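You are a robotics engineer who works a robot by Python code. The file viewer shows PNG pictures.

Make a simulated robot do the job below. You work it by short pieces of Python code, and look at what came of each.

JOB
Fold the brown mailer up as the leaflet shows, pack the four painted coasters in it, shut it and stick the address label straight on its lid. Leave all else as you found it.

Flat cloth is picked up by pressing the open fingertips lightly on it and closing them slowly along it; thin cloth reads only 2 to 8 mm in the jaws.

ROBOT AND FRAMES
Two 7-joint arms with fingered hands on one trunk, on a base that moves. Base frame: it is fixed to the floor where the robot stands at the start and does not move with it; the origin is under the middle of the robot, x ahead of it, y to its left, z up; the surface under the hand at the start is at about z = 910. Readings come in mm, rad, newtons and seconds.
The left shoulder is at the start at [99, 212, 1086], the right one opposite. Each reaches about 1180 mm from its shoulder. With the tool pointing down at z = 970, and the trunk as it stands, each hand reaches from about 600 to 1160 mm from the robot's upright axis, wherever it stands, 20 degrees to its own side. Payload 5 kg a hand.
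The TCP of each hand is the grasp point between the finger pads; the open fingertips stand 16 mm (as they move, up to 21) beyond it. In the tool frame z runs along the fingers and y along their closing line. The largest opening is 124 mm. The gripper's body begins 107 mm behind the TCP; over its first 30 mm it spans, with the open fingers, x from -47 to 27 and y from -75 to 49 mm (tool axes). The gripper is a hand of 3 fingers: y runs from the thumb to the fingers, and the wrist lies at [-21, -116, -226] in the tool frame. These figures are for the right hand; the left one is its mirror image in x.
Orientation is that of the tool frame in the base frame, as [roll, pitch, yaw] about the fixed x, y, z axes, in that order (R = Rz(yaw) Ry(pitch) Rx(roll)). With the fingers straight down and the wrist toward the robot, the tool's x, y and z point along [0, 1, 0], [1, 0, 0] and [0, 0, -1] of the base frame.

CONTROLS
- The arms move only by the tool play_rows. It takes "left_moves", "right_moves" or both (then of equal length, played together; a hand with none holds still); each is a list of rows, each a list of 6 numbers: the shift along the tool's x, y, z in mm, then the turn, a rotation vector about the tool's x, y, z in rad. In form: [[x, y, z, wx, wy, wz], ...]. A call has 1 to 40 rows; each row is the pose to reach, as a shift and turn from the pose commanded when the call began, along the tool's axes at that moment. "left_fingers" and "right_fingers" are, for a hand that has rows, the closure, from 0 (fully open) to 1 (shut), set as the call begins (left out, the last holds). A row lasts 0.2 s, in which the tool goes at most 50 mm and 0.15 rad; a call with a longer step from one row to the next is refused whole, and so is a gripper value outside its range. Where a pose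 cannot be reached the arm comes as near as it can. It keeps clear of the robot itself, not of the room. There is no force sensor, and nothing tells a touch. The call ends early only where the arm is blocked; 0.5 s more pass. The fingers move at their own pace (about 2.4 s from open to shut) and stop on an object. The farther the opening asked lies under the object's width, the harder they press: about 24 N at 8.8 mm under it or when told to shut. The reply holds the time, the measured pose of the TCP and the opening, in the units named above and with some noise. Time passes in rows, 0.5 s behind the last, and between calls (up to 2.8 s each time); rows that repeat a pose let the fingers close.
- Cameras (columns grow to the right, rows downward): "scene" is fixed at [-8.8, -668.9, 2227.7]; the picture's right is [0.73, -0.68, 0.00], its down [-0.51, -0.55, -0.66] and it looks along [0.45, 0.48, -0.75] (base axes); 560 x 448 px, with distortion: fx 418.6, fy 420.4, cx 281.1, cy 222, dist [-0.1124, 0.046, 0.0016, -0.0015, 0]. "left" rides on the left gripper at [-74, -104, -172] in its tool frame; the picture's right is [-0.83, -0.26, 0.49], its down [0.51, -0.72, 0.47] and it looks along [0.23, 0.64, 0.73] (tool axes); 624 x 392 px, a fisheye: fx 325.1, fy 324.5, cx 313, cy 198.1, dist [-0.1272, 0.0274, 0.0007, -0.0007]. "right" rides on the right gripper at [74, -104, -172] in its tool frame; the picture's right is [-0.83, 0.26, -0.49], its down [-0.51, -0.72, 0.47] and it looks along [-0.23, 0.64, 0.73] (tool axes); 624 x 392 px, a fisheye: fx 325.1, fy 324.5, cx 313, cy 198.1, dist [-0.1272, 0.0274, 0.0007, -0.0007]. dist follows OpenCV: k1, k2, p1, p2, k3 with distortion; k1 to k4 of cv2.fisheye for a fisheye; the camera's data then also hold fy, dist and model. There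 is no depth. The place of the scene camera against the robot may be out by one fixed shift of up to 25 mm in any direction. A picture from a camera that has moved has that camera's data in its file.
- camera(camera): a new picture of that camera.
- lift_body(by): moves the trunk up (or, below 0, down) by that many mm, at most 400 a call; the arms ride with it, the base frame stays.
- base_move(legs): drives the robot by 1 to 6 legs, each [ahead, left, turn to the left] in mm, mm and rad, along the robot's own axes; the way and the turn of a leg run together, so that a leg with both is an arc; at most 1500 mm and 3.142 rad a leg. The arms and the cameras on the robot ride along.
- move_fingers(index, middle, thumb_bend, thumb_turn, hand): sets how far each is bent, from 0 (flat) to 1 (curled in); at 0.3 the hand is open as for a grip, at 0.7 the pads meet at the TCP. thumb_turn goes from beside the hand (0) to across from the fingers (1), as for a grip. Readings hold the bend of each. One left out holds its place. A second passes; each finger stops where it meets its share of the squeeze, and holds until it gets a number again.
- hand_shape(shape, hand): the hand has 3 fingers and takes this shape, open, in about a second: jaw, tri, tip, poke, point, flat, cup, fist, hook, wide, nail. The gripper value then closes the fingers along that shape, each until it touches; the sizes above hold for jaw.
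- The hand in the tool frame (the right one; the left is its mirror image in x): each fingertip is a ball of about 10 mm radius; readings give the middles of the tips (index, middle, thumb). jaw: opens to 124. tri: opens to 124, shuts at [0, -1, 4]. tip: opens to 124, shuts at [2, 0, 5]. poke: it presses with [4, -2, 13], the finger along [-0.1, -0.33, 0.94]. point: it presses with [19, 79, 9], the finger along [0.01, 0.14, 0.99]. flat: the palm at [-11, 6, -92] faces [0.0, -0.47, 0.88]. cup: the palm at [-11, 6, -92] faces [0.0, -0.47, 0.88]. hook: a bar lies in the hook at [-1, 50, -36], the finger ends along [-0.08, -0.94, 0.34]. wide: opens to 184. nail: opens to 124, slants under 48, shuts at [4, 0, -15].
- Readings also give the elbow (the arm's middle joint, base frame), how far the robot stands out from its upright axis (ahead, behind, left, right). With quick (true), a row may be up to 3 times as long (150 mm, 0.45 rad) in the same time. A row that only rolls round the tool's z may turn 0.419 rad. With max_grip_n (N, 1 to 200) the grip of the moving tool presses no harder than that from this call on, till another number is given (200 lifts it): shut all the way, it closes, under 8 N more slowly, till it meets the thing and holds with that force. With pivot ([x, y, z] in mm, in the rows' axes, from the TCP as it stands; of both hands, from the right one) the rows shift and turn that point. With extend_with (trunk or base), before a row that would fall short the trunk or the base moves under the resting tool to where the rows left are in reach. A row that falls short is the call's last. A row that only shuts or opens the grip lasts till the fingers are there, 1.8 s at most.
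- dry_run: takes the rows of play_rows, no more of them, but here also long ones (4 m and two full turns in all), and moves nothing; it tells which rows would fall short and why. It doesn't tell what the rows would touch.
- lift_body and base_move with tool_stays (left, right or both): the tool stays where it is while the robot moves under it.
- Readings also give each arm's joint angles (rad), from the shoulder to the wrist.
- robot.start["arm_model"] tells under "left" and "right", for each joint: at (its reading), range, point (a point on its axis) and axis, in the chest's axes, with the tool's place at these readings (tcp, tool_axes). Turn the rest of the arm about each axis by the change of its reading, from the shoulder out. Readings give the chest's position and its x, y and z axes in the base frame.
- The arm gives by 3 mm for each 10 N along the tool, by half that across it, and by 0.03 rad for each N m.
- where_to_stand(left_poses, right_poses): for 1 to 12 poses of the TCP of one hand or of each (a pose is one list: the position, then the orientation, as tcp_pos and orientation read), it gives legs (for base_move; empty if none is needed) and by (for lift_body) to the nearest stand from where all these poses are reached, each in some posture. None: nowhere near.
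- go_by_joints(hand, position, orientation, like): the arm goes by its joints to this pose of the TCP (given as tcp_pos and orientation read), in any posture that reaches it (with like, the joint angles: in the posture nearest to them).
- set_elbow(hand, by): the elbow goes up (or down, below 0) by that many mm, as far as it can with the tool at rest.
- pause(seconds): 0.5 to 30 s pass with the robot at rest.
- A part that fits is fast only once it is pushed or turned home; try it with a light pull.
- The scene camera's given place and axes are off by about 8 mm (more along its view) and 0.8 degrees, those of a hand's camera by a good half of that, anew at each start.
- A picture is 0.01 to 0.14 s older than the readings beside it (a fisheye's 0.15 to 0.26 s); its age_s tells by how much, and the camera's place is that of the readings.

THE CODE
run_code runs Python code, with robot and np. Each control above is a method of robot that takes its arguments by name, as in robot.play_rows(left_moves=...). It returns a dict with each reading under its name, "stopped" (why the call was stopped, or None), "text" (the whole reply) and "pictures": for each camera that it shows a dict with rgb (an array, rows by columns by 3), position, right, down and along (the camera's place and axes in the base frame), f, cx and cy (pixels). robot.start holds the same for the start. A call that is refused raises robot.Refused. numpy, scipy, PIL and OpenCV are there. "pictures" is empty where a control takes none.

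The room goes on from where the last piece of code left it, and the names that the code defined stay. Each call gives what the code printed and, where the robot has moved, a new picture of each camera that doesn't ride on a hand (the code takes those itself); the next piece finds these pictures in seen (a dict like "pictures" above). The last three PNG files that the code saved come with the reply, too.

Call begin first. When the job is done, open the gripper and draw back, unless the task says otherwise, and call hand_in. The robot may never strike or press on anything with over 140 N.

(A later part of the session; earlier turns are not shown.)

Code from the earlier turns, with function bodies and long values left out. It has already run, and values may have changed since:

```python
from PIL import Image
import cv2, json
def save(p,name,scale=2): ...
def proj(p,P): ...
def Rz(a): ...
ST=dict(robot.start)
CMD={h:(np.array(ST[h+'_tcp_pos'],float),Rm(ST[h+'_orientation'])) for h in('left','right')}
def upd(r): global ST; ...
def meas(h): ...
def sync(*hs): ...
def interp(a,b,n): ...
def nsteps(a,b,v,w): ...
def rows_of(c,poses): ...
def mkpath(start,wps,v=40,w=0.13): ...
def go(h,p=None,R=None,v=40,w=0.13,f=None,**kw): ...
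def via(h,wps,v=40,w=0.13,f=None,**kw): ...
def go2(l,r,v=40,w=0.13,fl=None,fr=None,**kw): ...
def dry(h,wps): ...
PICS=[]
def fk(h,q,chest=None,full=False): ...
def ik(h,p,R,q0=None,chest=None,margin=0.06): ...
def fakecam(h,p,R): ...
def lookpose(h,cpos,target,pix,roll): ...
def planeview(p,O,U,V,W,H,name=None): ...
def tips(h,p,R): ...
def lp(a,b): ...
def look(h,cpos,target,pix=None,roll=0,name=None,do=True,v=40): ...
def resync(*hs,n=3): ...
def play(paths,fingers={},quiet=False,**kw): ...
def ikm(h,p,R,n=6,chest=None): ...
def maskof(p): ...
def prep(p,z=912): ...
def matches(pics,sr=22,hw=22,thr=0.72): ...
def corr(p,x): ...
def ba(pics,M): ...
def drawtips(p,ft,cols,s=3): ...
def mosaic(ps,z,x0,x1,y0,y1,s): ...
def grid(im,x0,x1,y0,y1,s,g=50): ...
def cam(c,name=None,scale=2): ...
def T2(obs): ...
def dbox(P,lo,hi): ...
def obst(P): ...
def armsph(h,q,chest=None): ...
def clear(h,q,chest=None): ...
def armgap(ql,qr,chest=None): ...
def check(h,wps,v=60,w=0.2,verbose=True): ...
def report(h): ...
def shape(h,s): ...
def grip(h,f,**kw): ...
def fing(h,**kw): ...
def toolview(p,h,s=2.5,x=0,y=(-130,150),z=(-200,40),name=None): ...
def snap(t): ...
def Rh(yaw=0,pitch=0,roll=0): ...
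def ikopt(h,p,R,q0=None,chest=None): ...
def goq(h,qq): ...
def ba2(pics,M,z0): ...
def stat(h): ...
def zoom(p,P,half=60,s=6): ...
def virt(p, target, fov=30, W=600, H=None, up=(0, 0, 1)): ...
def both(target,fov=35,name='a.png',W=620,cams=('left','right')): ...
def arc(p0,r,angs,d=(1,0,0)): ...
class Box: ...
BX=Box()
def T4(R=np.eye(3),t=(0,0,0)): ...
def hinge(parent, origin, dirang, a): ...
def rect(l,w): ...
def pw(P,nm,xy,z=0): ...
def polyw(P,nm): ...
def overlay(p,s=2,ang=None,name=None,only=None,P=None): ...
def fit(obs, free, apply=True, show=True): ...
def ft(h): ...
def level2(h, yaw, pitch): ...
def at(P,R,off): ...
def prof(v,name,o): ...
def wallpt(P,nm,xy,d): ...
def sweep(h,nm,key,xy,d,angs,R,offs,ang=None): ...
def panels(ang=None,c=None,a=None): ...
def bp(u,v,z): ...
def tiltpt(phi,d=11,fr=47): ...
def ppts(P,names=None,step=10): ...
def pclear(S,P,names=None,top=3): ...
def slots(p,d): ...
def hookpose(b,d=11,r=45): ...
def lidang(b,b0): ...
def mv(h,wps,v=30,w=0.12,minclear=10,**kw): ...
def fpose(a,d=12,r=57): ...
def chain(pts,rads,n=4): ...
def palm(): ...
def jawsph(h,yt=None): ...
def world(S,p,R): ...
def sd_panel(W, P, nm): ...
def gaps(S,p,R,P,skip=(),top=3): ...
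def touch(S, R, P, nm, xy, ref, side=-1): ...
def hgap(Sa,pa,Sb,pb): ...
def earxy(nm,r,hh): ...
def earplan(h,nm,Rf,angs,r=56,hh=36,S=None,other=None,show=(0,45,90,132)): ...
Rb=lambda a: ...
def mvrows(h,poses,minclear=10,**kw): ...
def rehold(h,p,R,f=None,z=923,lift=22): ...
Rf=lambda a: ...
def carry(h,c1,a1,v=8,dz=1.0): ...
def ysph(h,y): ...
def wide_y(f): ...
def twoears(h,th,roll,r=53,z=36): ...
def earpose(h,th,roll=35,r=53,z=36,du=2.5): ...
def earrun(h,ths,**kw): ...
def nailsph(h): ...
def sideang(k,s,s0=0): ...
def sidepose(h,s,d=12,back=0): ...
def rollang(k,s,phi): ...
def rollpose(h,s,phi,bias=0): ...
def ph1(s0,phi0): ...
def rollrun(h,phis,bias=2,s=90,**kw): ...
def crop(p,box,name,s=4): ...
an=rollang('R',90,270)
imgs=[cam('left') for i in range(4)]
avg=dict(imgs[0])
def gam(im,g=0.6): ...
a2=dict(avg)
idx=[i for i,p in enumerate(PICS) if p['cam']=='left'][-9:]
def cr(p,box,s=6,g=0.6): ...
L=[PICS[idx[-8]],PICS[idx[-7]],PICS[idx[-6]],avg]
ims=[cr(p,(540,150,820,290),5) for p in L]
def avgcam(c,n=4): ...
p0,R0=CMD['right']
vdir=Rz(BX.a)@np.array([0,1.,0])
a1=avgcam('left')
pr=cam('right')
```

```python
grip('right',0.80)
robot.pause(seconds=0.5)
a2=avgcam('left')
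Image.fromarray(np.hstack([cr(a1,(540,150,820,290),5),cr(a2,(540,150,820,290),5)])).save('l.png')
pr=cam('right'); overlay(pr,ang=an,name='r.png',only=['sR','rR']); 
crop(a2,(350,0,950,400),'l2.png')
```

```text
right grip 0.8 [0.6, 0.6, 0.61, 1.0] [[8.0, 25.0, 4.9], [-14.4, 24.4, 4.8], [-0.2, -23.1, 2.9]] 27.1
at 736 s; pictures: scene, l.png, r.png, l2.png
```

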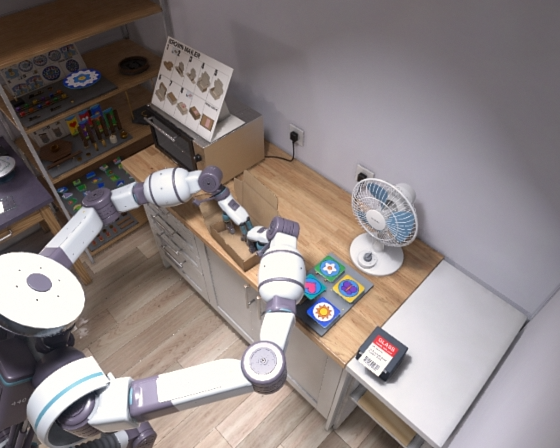

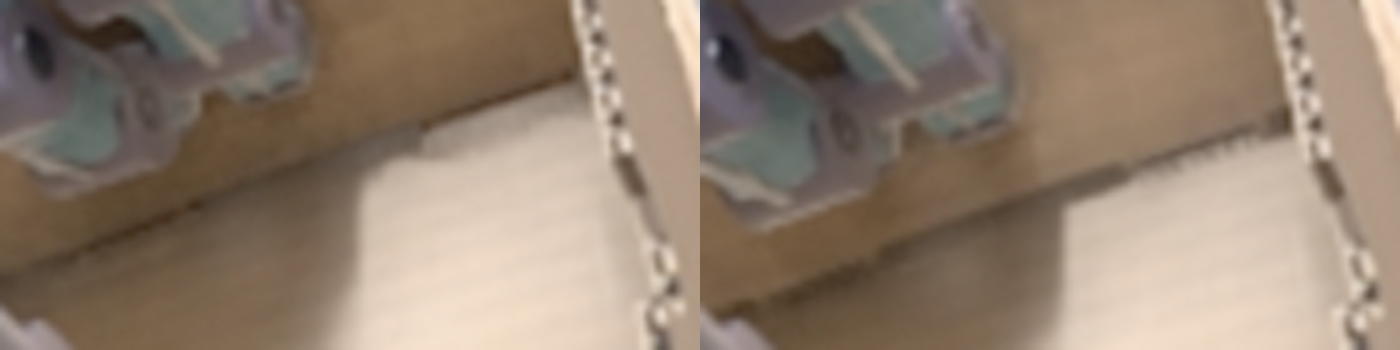

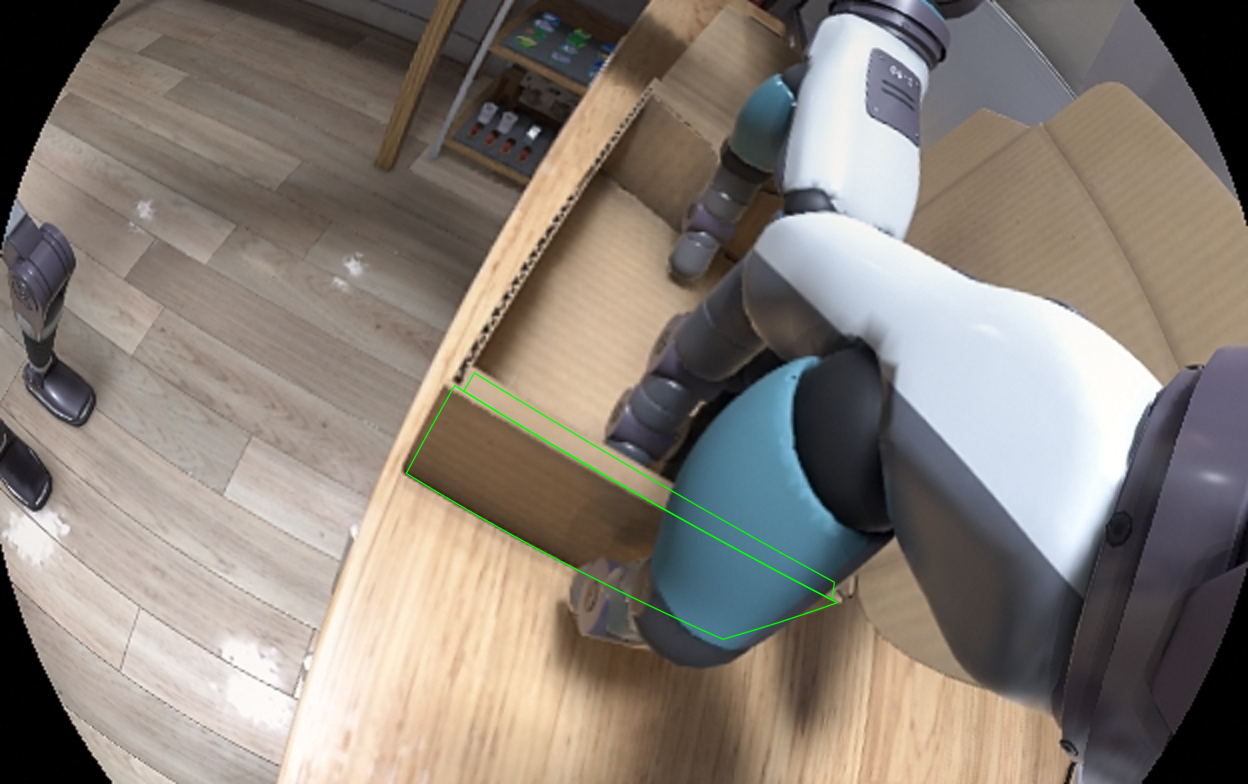

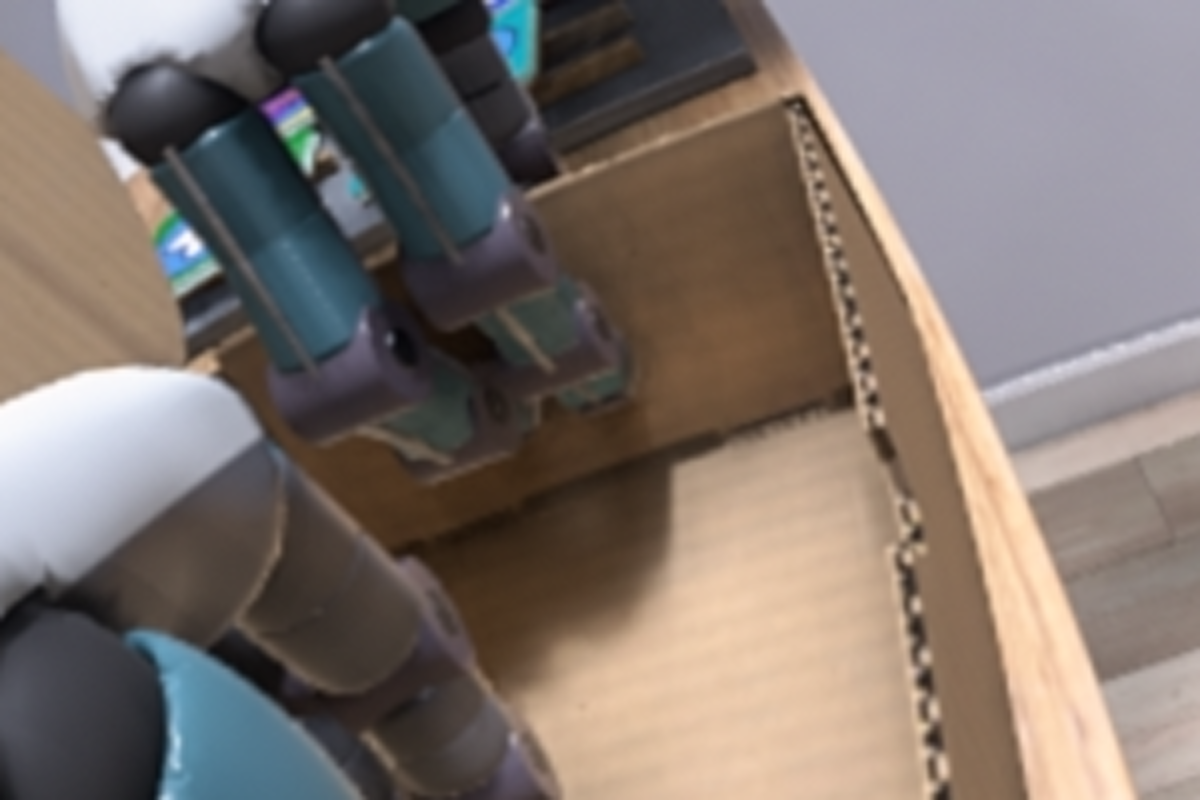

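```python
p0,R0=CMD['right']; P=panels(rollang('R',90,268))
for z in [953,945,938,933]:
    S=ysph('right',14); p=np.r_[p0[:2],z]
    print(z,gaps(S,p,R0,P,skip=('eFR','eBR'),top=5))
grip('right',0.88)
go('right',np.r_[(p0+vdir*1.0)[:2],934],Rh(BX.a+90,0),v=3)
print(stat('right'), ST['right_gripper_width'])
a1=avgcam('left',2)
grip('right',1.0)
print(stat('right'), ST['right_gripper_width'])
a2=avgcam('left')
Image.fromarray(np.hstack([cr(a1,(540,150,820,290),5),cr(a2,(540,150,820,290),5)])).save('l.png')
```

```text
953 [(-5, 'iR', 12), (2, 'sR', 38), (9, 'rR', 34), (25, 'base', 12), (45, 'front', 6)]
945 [(-5, 'iR', 12), (2, 'sR', 38), (10, 'rR', 33), (17, 'base', 12), (45, 'front', 5)]
938 [(-5, 'iR', 12), (2, 'sR', 38), (10, 'base', 12), (12, 'rR', 32), (45, 'front', 4)]
933 [(-5, 'iR', 12), (2, 'sR', 38), (5, 'base', 12), (13, 'rR', 32), (45, 'front', 4)]
right grip 0.88 [0.68, 0.67, 0.66, 1.0] [[7.9, 14.8, 3.9], [-15.5, 17.0, 3.2], [0.9, -9.3, 1.5]] 16.9
right: pos [593.1  43.  934.6] err [ 1.1 -2.2  0.6] rerr [-0.   0.   0.1] w 13.8 clear ('counter', 108, 15)
cmd [592.   45.2 934. ] err [ 1.1 -2.2  0.6] tips [[586.6, 61.3, 929.4], [609.8, 59.6, 929.4], [592.4, 25.1, 930.3]] ft [[7.8, 17.8, 5.2], [-15.4, 17.8, 5.2], [-0.6, -17.9, 4.3]] rerr [-0.   0.   0.1] 13.8
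right grip 1.0 [0.68, 0.67, 0.71, 1.0] [[7.9, 13.9, 4.3], [-16.0, 14.7, 4.5], [0.2, -8.6, 3.3]] 7.3
cmd [592.   45.2 934. ] err [ 1.1 -0.7 -0.3] tips [[586.2, 58.9, 929.4], [610.1, 58.0, 929.2], [592.3, 35.9, 930.4]] ft [[7.9, 13.9, 4.3], [-16.0, 14.7, 4.5], [0.2, -8.6, 3.3]] rerr [-0.   0.   0.1] 7.3
at 741 s; pictures: scene, l.png
```

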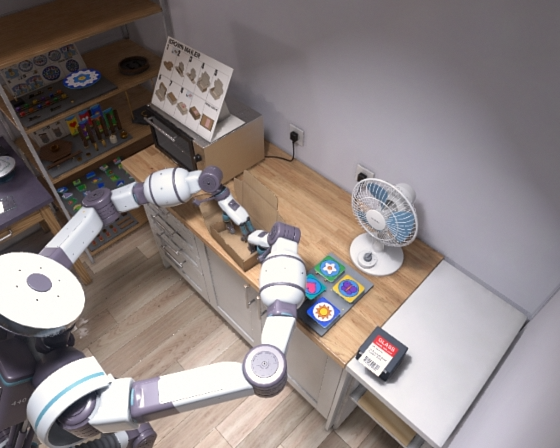

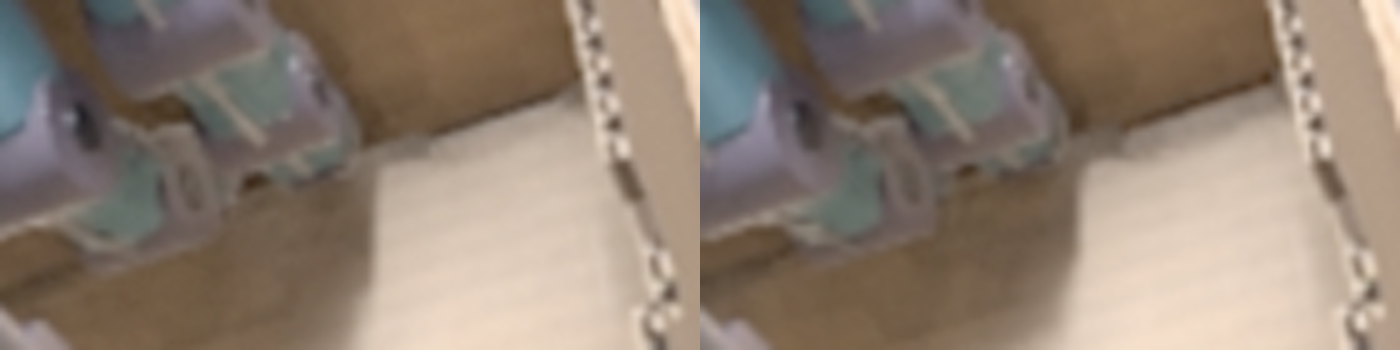

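```python
a1=a2
grip('right',0.78)
robot.pause(seconds=0.5)
a2=avgcam('left')
Image.fromarray(np.hstack([cr(a1,(540,150,820,290),5),cr(a2,(540,150,820,290),5)])).save('l.png')
print(stat('right'), ST['right_gripper_width'])
```

```text
right grip 0.78 [0.62, 0.61, 0.6, 1.0] [[9.1, 24.0, 5.2], [-16.1, 24.6, 5.2], [-0.7, -24.5, 3.3]] 29.3
cmd [592.   45.2 934. ] err [ 1.3  0.  -0.4] tips [[586.0, 69.8, 928.3], [611.2, 68.5, 928.3], [592.2, 20.7, 930.4]] ft [[9.1, 24.0, 5.2], [-16.1, 24.6, 5.2], [-0.7, -24.5, 3.3]] rerr [-0.1  0.   0.1] 29.3
at 743 s; pictures: scene, l.png
```

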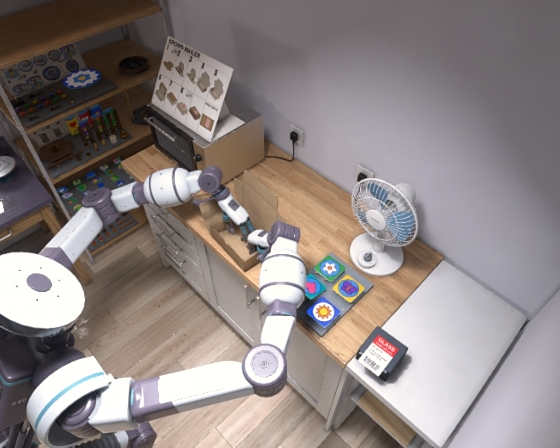

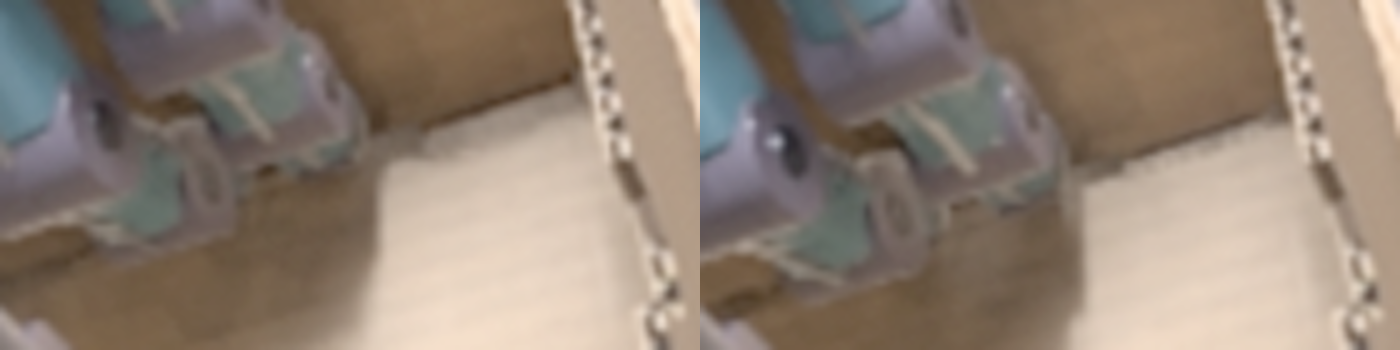

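```python
def sheet(idxs,name,cols=8,w=208):
    ims=[]
    for i in idxs:
        im=cv2.resize(PICS[i]['rgb'],(w,int(w*392/624)),interpolation=cv2.INTER_AREA).copy(); cv2.putText(im,str(i),(2,14),0,0.5,(255,255,0),2); ims.append(im)
    while len(ims)%cols: ims.append(np.zeros_like(ims[0]))
    Image.fromarray(np.vstack([np.hstack(ims[i:i+cols]) for i in range(0,len(ims),cols)])).save(name)
hs=[i for i,p in enumerate(PICS) if p['cam'] in('left','right')]
sheet(hs[:64],'a.png'); sheet(hs[64:128],'b.png')
```

```text
at 743 s; pictures: a.png, b.png
```

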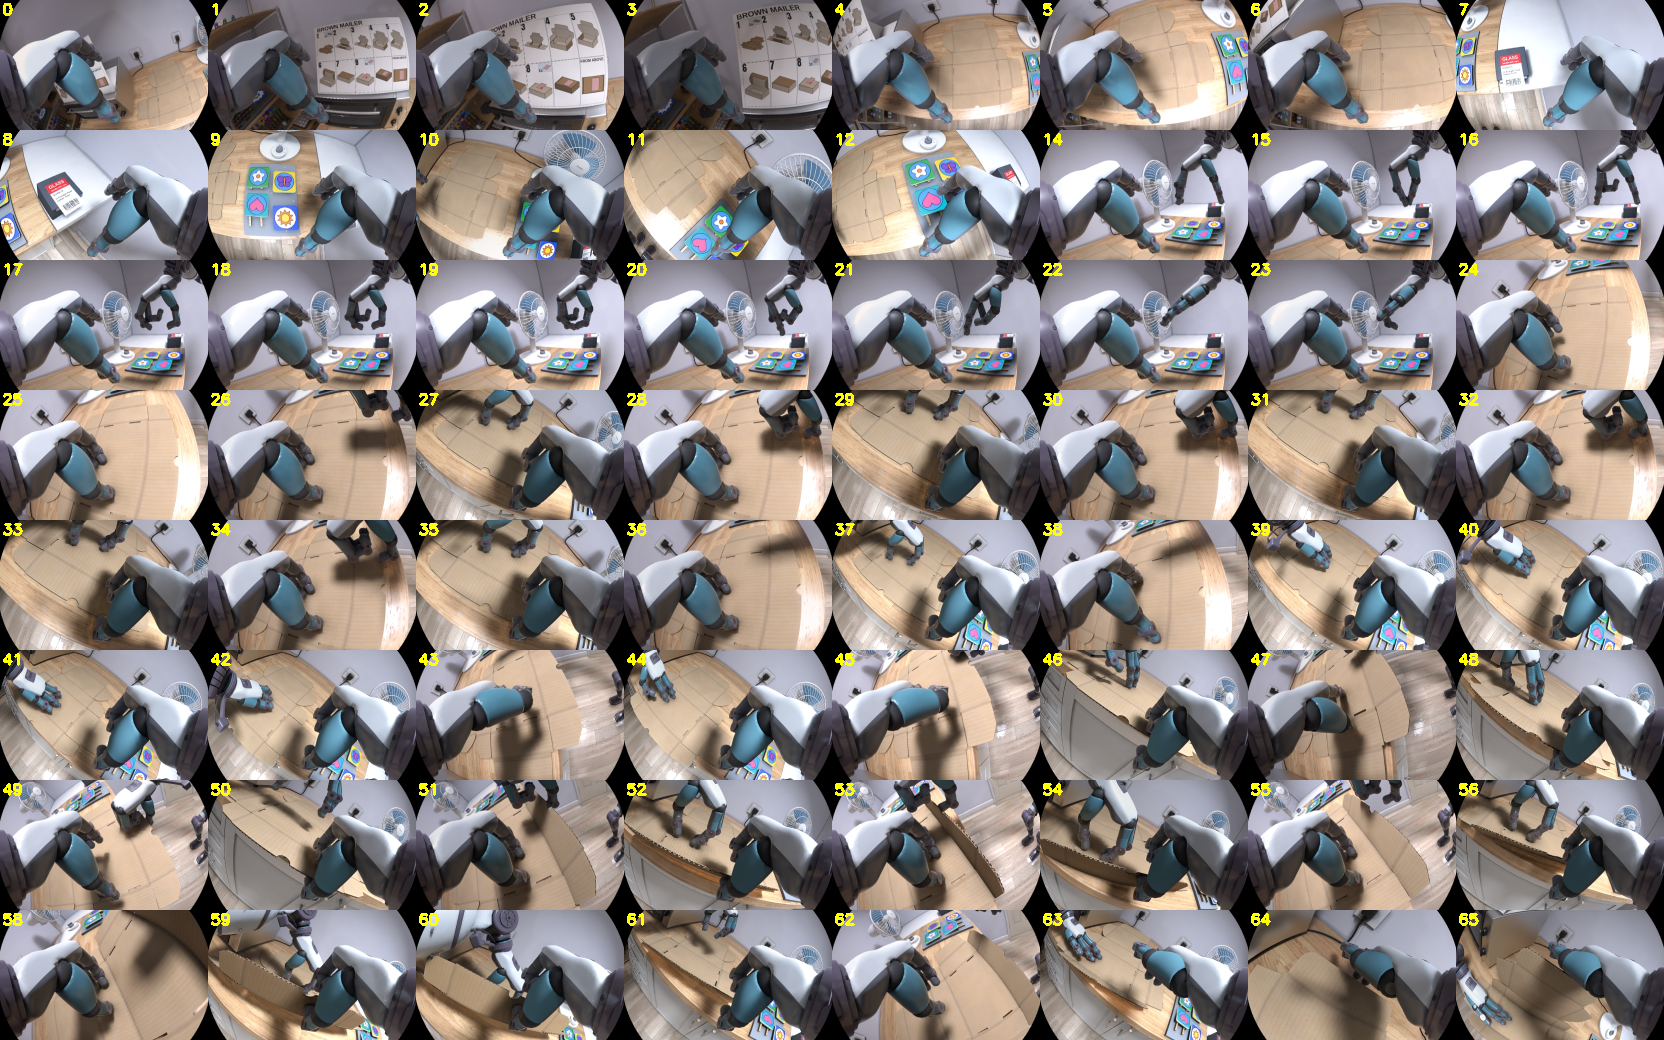

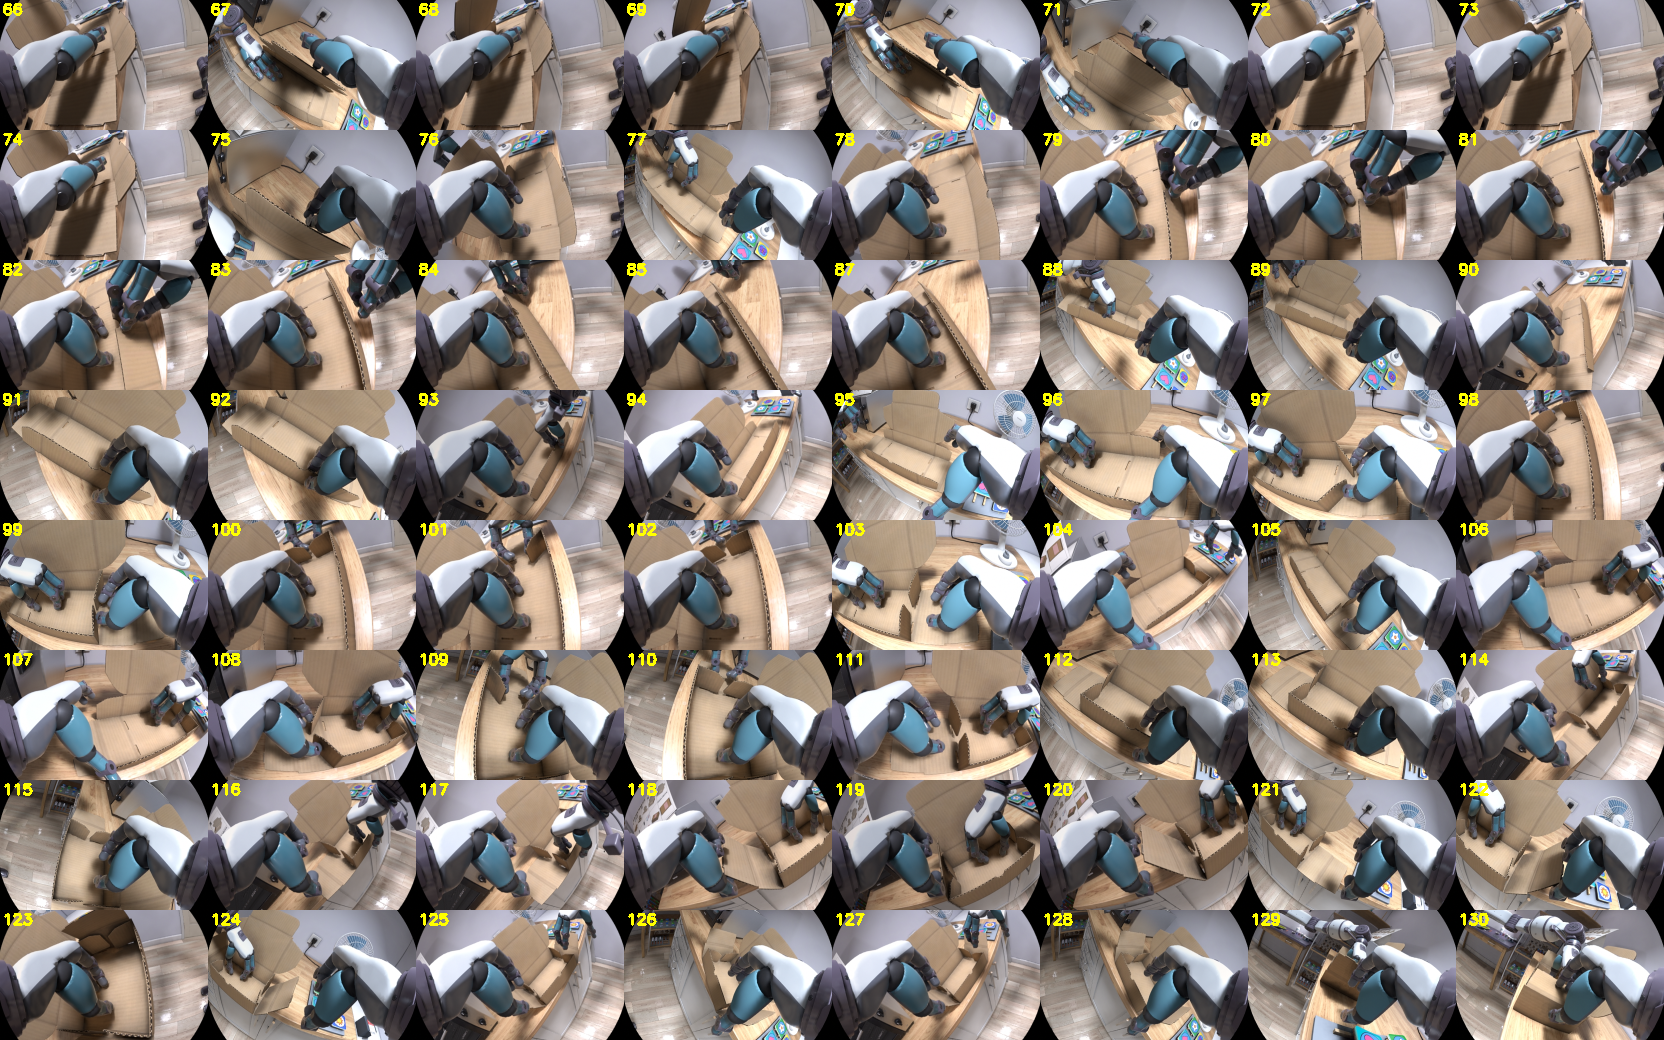

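```python
def zc(i,box,s=4,g=0.8):
    p=PICS[i] if isinstance(i,int) else i
    x0,y0,x1,y1=box; return cv2.resize(gam(p['rgb'][y0:y1,x0:x1],g),None,fx=s,fy=s,interpolation=cv2.INTER_CUBIC)
Image.fromarray(zc(2,(310,40,560,200),6)).save('a.png')
Image.fromarray(np.vstack([zc(96,(150,170,400,330),4),zc(107,(200,170,450,330),4)])).save('b.png')
Image.fromarray(np.vstack([zc(118,(190,200,440,370),4),zc(122,(170,200,420,370),4)])).save('c.png')
```

```text
at 743 s; pictures: a.png, b.png, c.png
```

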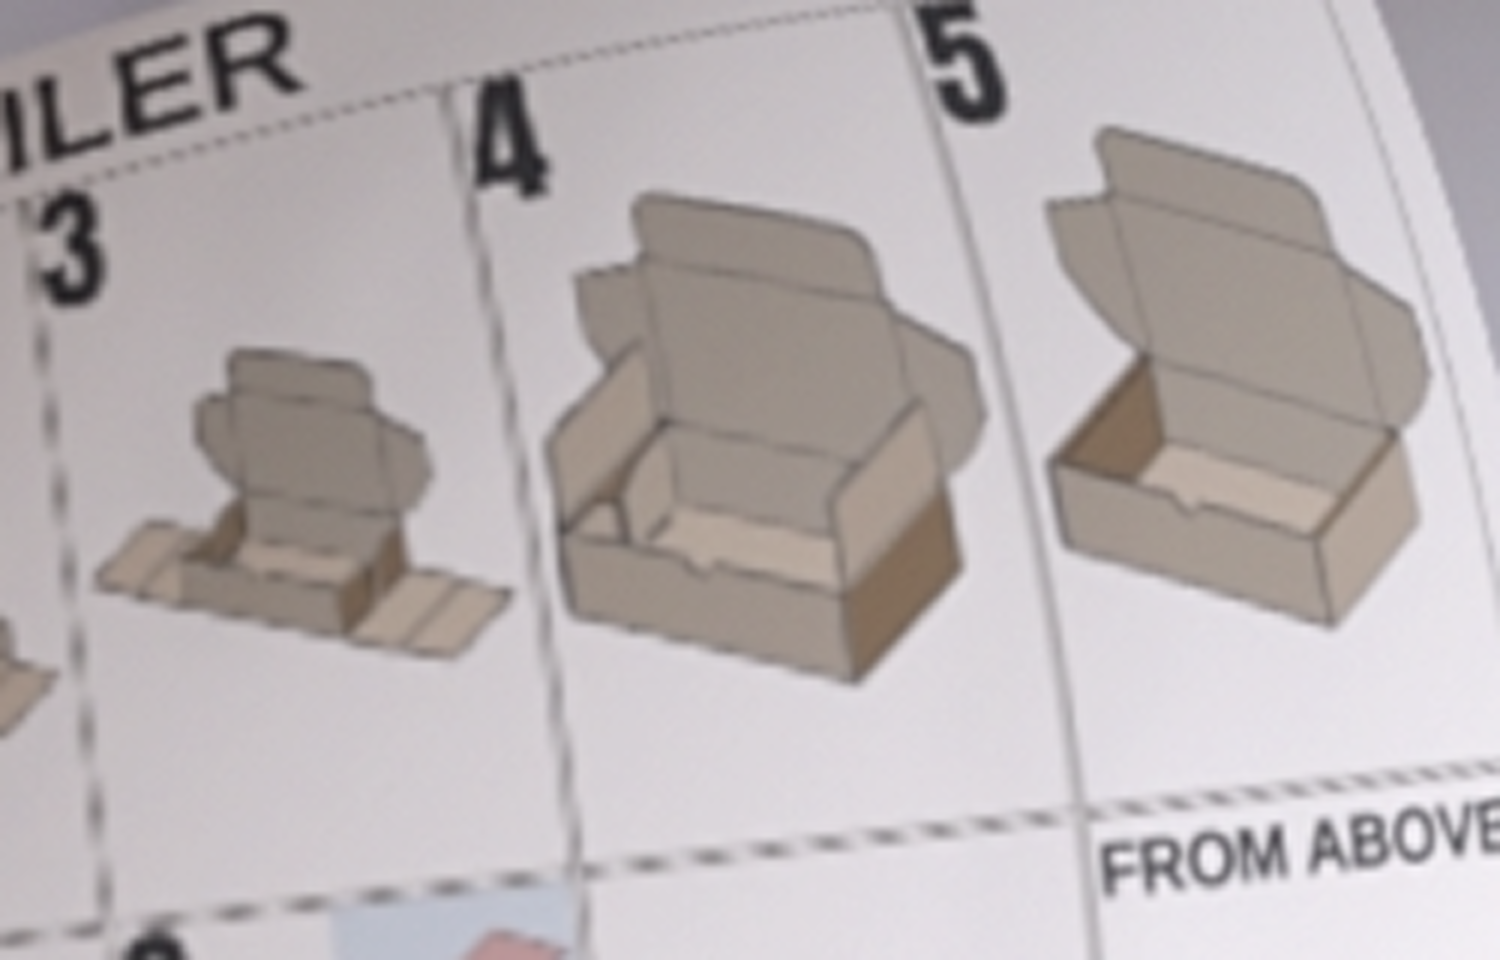

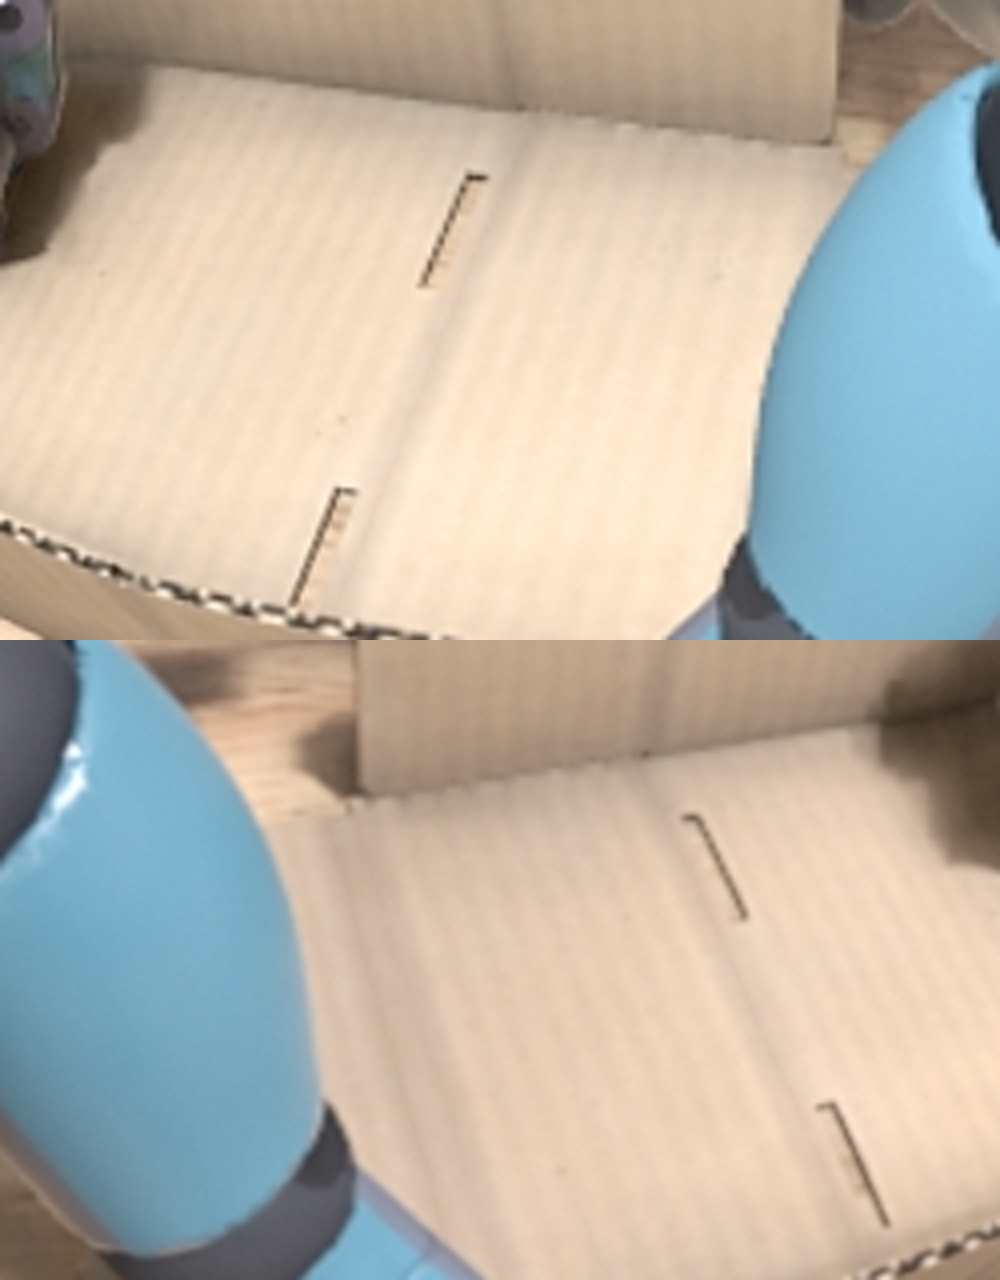

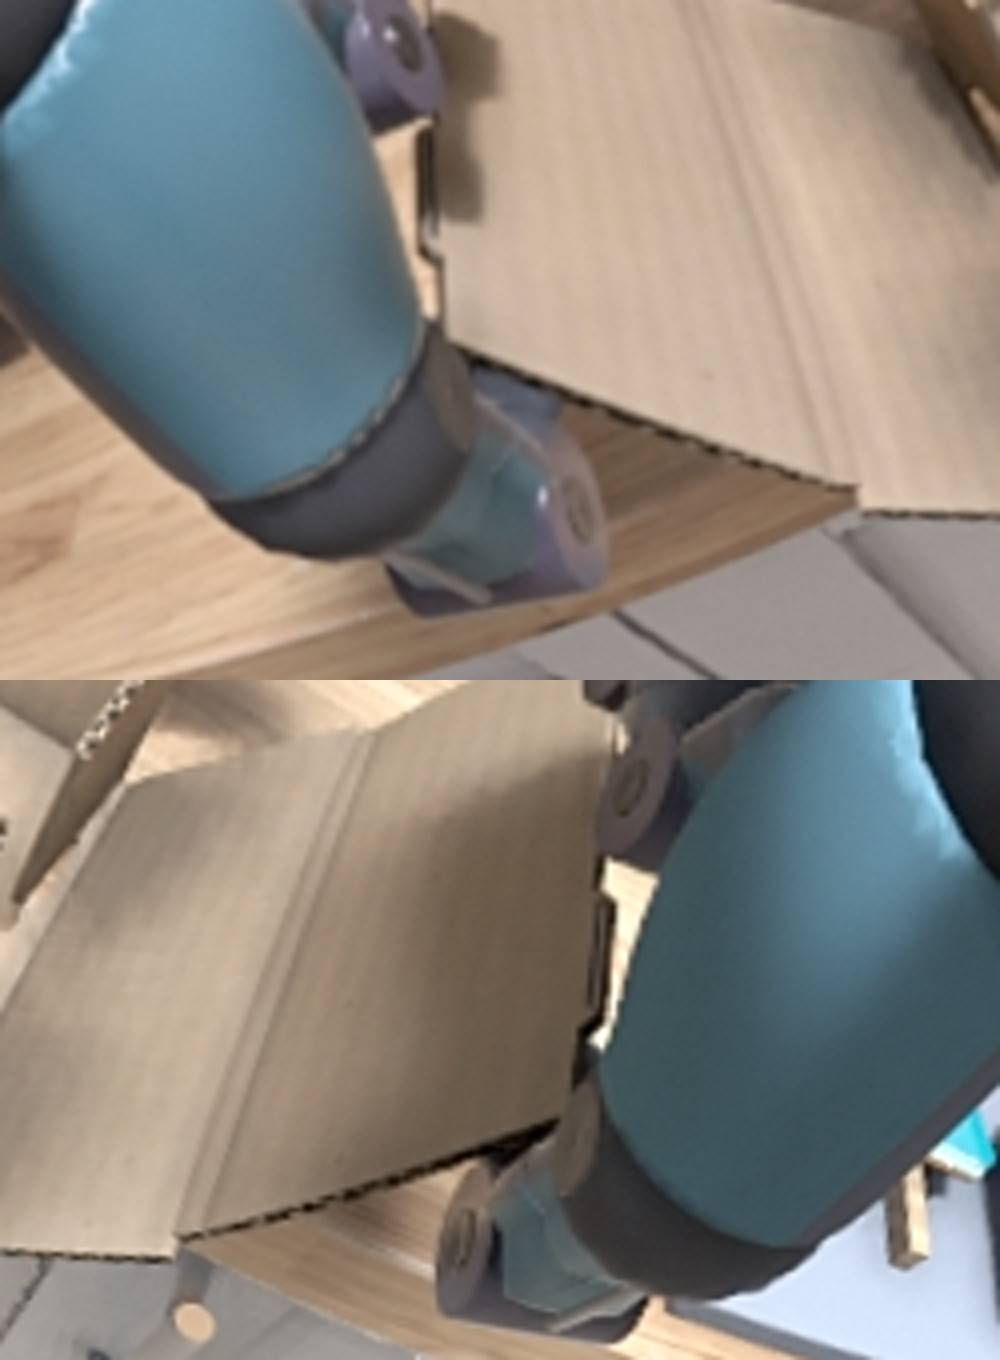

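```python
BOXC=(540,150,820,290)
grip('right',1.0)
p0=CMD['right'][0].copy()
views=[avgcam('left',3)]
for pit in [4,8,12]:
    go('right',p0,Rh(BX.a+90,pit),w=0.03)
    print(ST['right_fingertips'])
    views.append(avgcam('left',3))
ims=[cr(p,BOXC,5) for p in views]
Image.fromarray(np.vstack([np.hstack(ims[:2]),np.hstack(ims[2:])])).save('l.png')
pr=avgcam('right',2); overlay(pr,ang=an,name='r.png',only=['base']); 
```

```text
right grip 1.0 [0.67, 0.66, 0.68, 1.0] [[9.2, 16.2, 3.2], [-15.0, 16.7, 3.9], [0.9, -8.2, 1.7]] 14.7
right: pos [593.1  41.9 932.3] err [ 1.1 -3.3 -1.7] rerr [-0.3  0.1 -0. ] w 13.6 clear ('counter', 103, 15)
[[8.8, 17.2, 2.2], [-15.0, 16.7, 3.9], [1.0, -7.4, 2.0]]
right: pos [592.8  41.8 932.2] err [ 0.8 -3.4 -1.8] rerr [-0.4 -0.1  0. ] w 12.9 clear ('counter', 100, 15)
[[8.5, 17.3, 4.5], [-16.3, 17.9, 4.9], [-0.5, -6.9, 2.2]]
right: pos [593.7  41.8 932.9] err [ 1.7 -3.4 -1.1] rerr [-0.5 -0.1  0.2] w 13.0 clear ('counter', 97, 15)
[[8.5, 17.3, 4.5], [-15.5, 18.1, 4.4], [-0.5, -6.9, 2.2]]
at 749 s; pictures: scene, l.png, r.png
```

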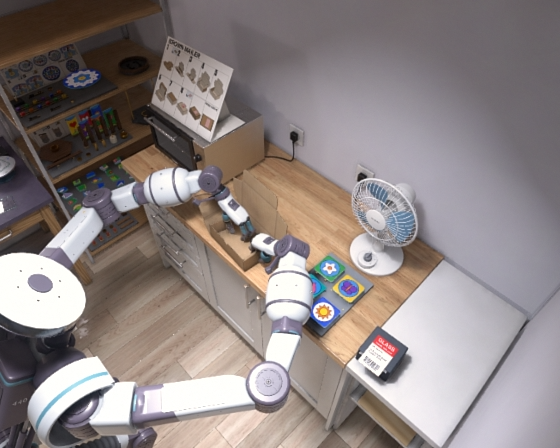

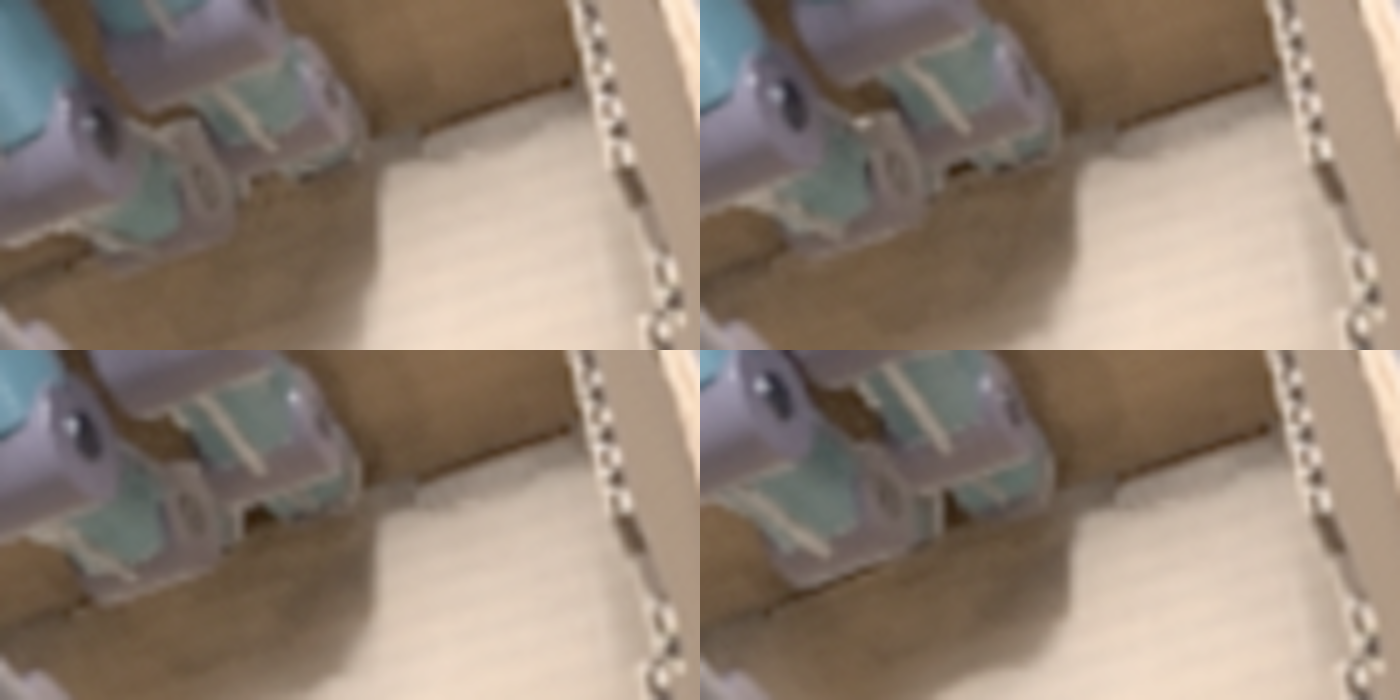

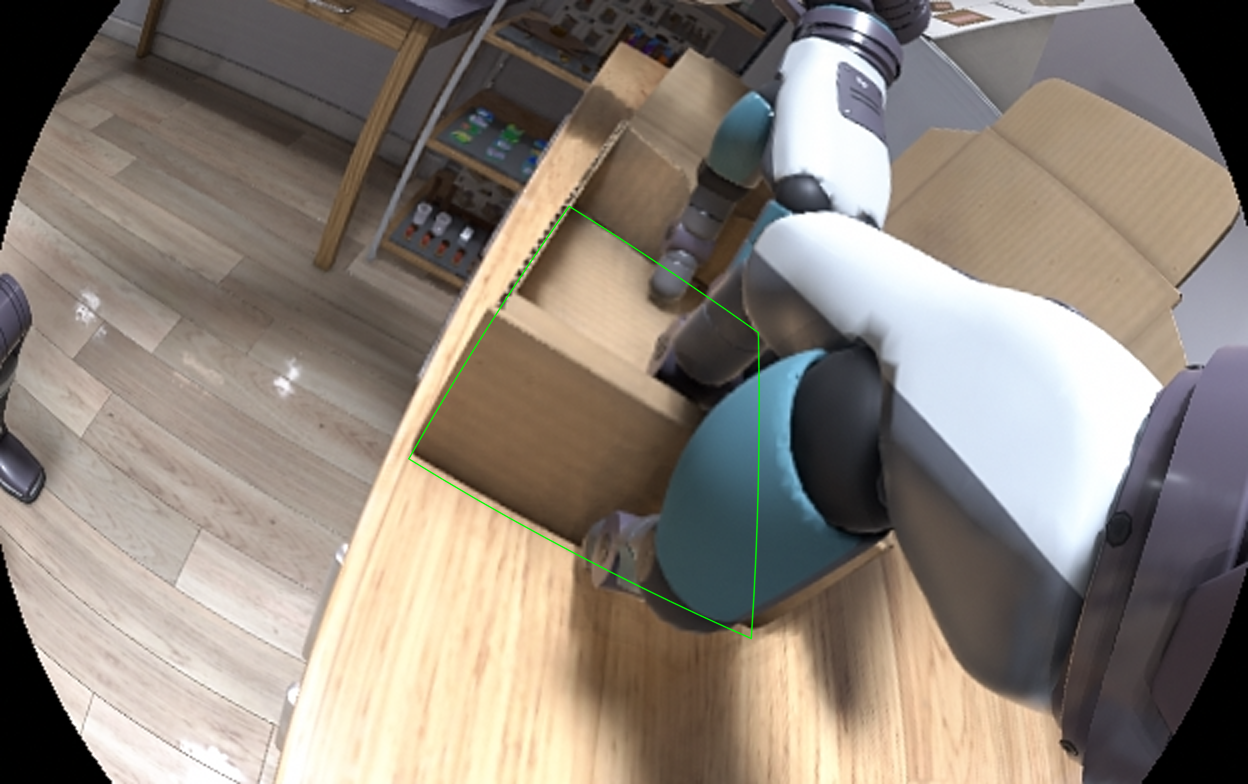

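```python
go('right',p0-vdir*1.5,Rh(BX.a+90,0),w=0.04)
print(stat('right'))
```

```text
right: pos [593.2  43.8 933.5] err [ 1.3  0.1 -0.5] rerr [0.1 0.1 0.1] w 13.1 clear ('counter', 107, 15)
cmd [591.9  43.7 934. ] err [ 1.3  0.1 -0.5] tips [[586.0, 61.7, 929.0], [609.7, 59.1, 930.3], [592.1, 36.7, 931.7]] ft [[8.5, 17.3, 4.5], [-15.3, 16.5, 3.2], [0.6, -7.2, 1.8]] rerr [0.1 0.1 0.1]
at 750 s; pictures: scene
```

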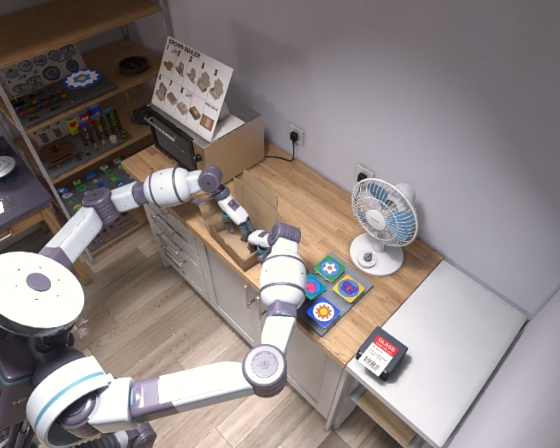

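```python
BX.ang.update(rollang('R',90,270)); BX.ang.update(back=86,eFR=90,eBR=90,front=91)
P=panels(); Sl=jawsph('left'); Sr=jawsph('right'); qr=np.array(ST['right_joint angles']); q=np.array(ST['left_joint angles'])
for yaw,u,v in [(-70,8,42),(-50,5,42),(-30,0,40),(-15,-5,35),(0,-5,35)]:
    p=bp(u,v,24); p[2]=934; R=Rh(BX.a+yaw,0); q,e=ik('left',p,R,q,margin=0.02)
    c=fakecam('left',p,R); t=bp(-39,-106,2)
    print(yaw,gaps(Sl,p,R,P,skip=('base',)),hgap(Sl,(p,R),Sr,CMD['right']),armgap(q,qr),round(e,1),clear('left',q),'d',round(np.linalg.norm(c['position']-t)),proj(c,t).round())
```

```text
-70 [(14, 'eFL', 33), (16, 'eBL', 32), (25, 'back', 17)] 37 124 0.0 ('oven', 96, 9) d 1128 [[460. 300.]]
-50 [(15, 'back', 17), (16, 'lid', 17), (20, 'eFL', 32)] 44 122 0.0 ('counter', 107, 15) d 1122 [[472. 303.]]
-30 [(13, 'back', 17), (13, 'lid', 17), (25, 'front', 31)] 52 116 0.0 ('counter', 107, 15) d 1116 [[481. 312.]]
-15 [(16, 'back', 17), (16, 'front', 31), (17, 'lid', 17)] 55 107 0.0 ('counter', 107, 15) d 1112 [[485. 320.]]
0 [(15, 'front', 31), (18, 'back', 17), (19, 'lid', 17)] 61 92 0.0 ('counter', 107, 15) d 1109 [[488. 330.]]
at 750 s; pictures: none, as the robot has not moved
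```

```python
def bq(u,v,z): 
    p=bp(u,v,0).astype(float); p[2]=z; return p
go('left',bq(8,42,936),Rh(BX.a-70,0),v=6)
mv('left',[(bq(0,40,936),Rh(BX.a-35,0)),(bq(-5,35,936),Rh(BX.a-8,0))],v=10,w=0.08)
a3=avgcam('left',4); save(a3,'l.png')
t=bq(-39,-106,914); uv=proj(a3,t)[0]; print(uv,np.linalg.norm(a3['position']-t))
vv=virt(a3,t,fov=22,W=900,H=700); Image.fromarray(gam(vv['rgb'],0.7)).save('l2.png')
```

```text
left: pos [614.9 197.1 936. ] err [-0.4 -1.6  0. ] rerr [-0.1  0.1  0.1] w 35.4 clear ('oven', 98, 9)
left: pos [601.1 192.1 935.5] err [-0.7 -0.6 -0.5] rerr [ 0.2 -0.   0.2] w 35.2 clear ('counter', 111, 15)
[500.888 172.578] 222.07243471077692
at 755 s; pictures: scene, l.png, l2.png
```

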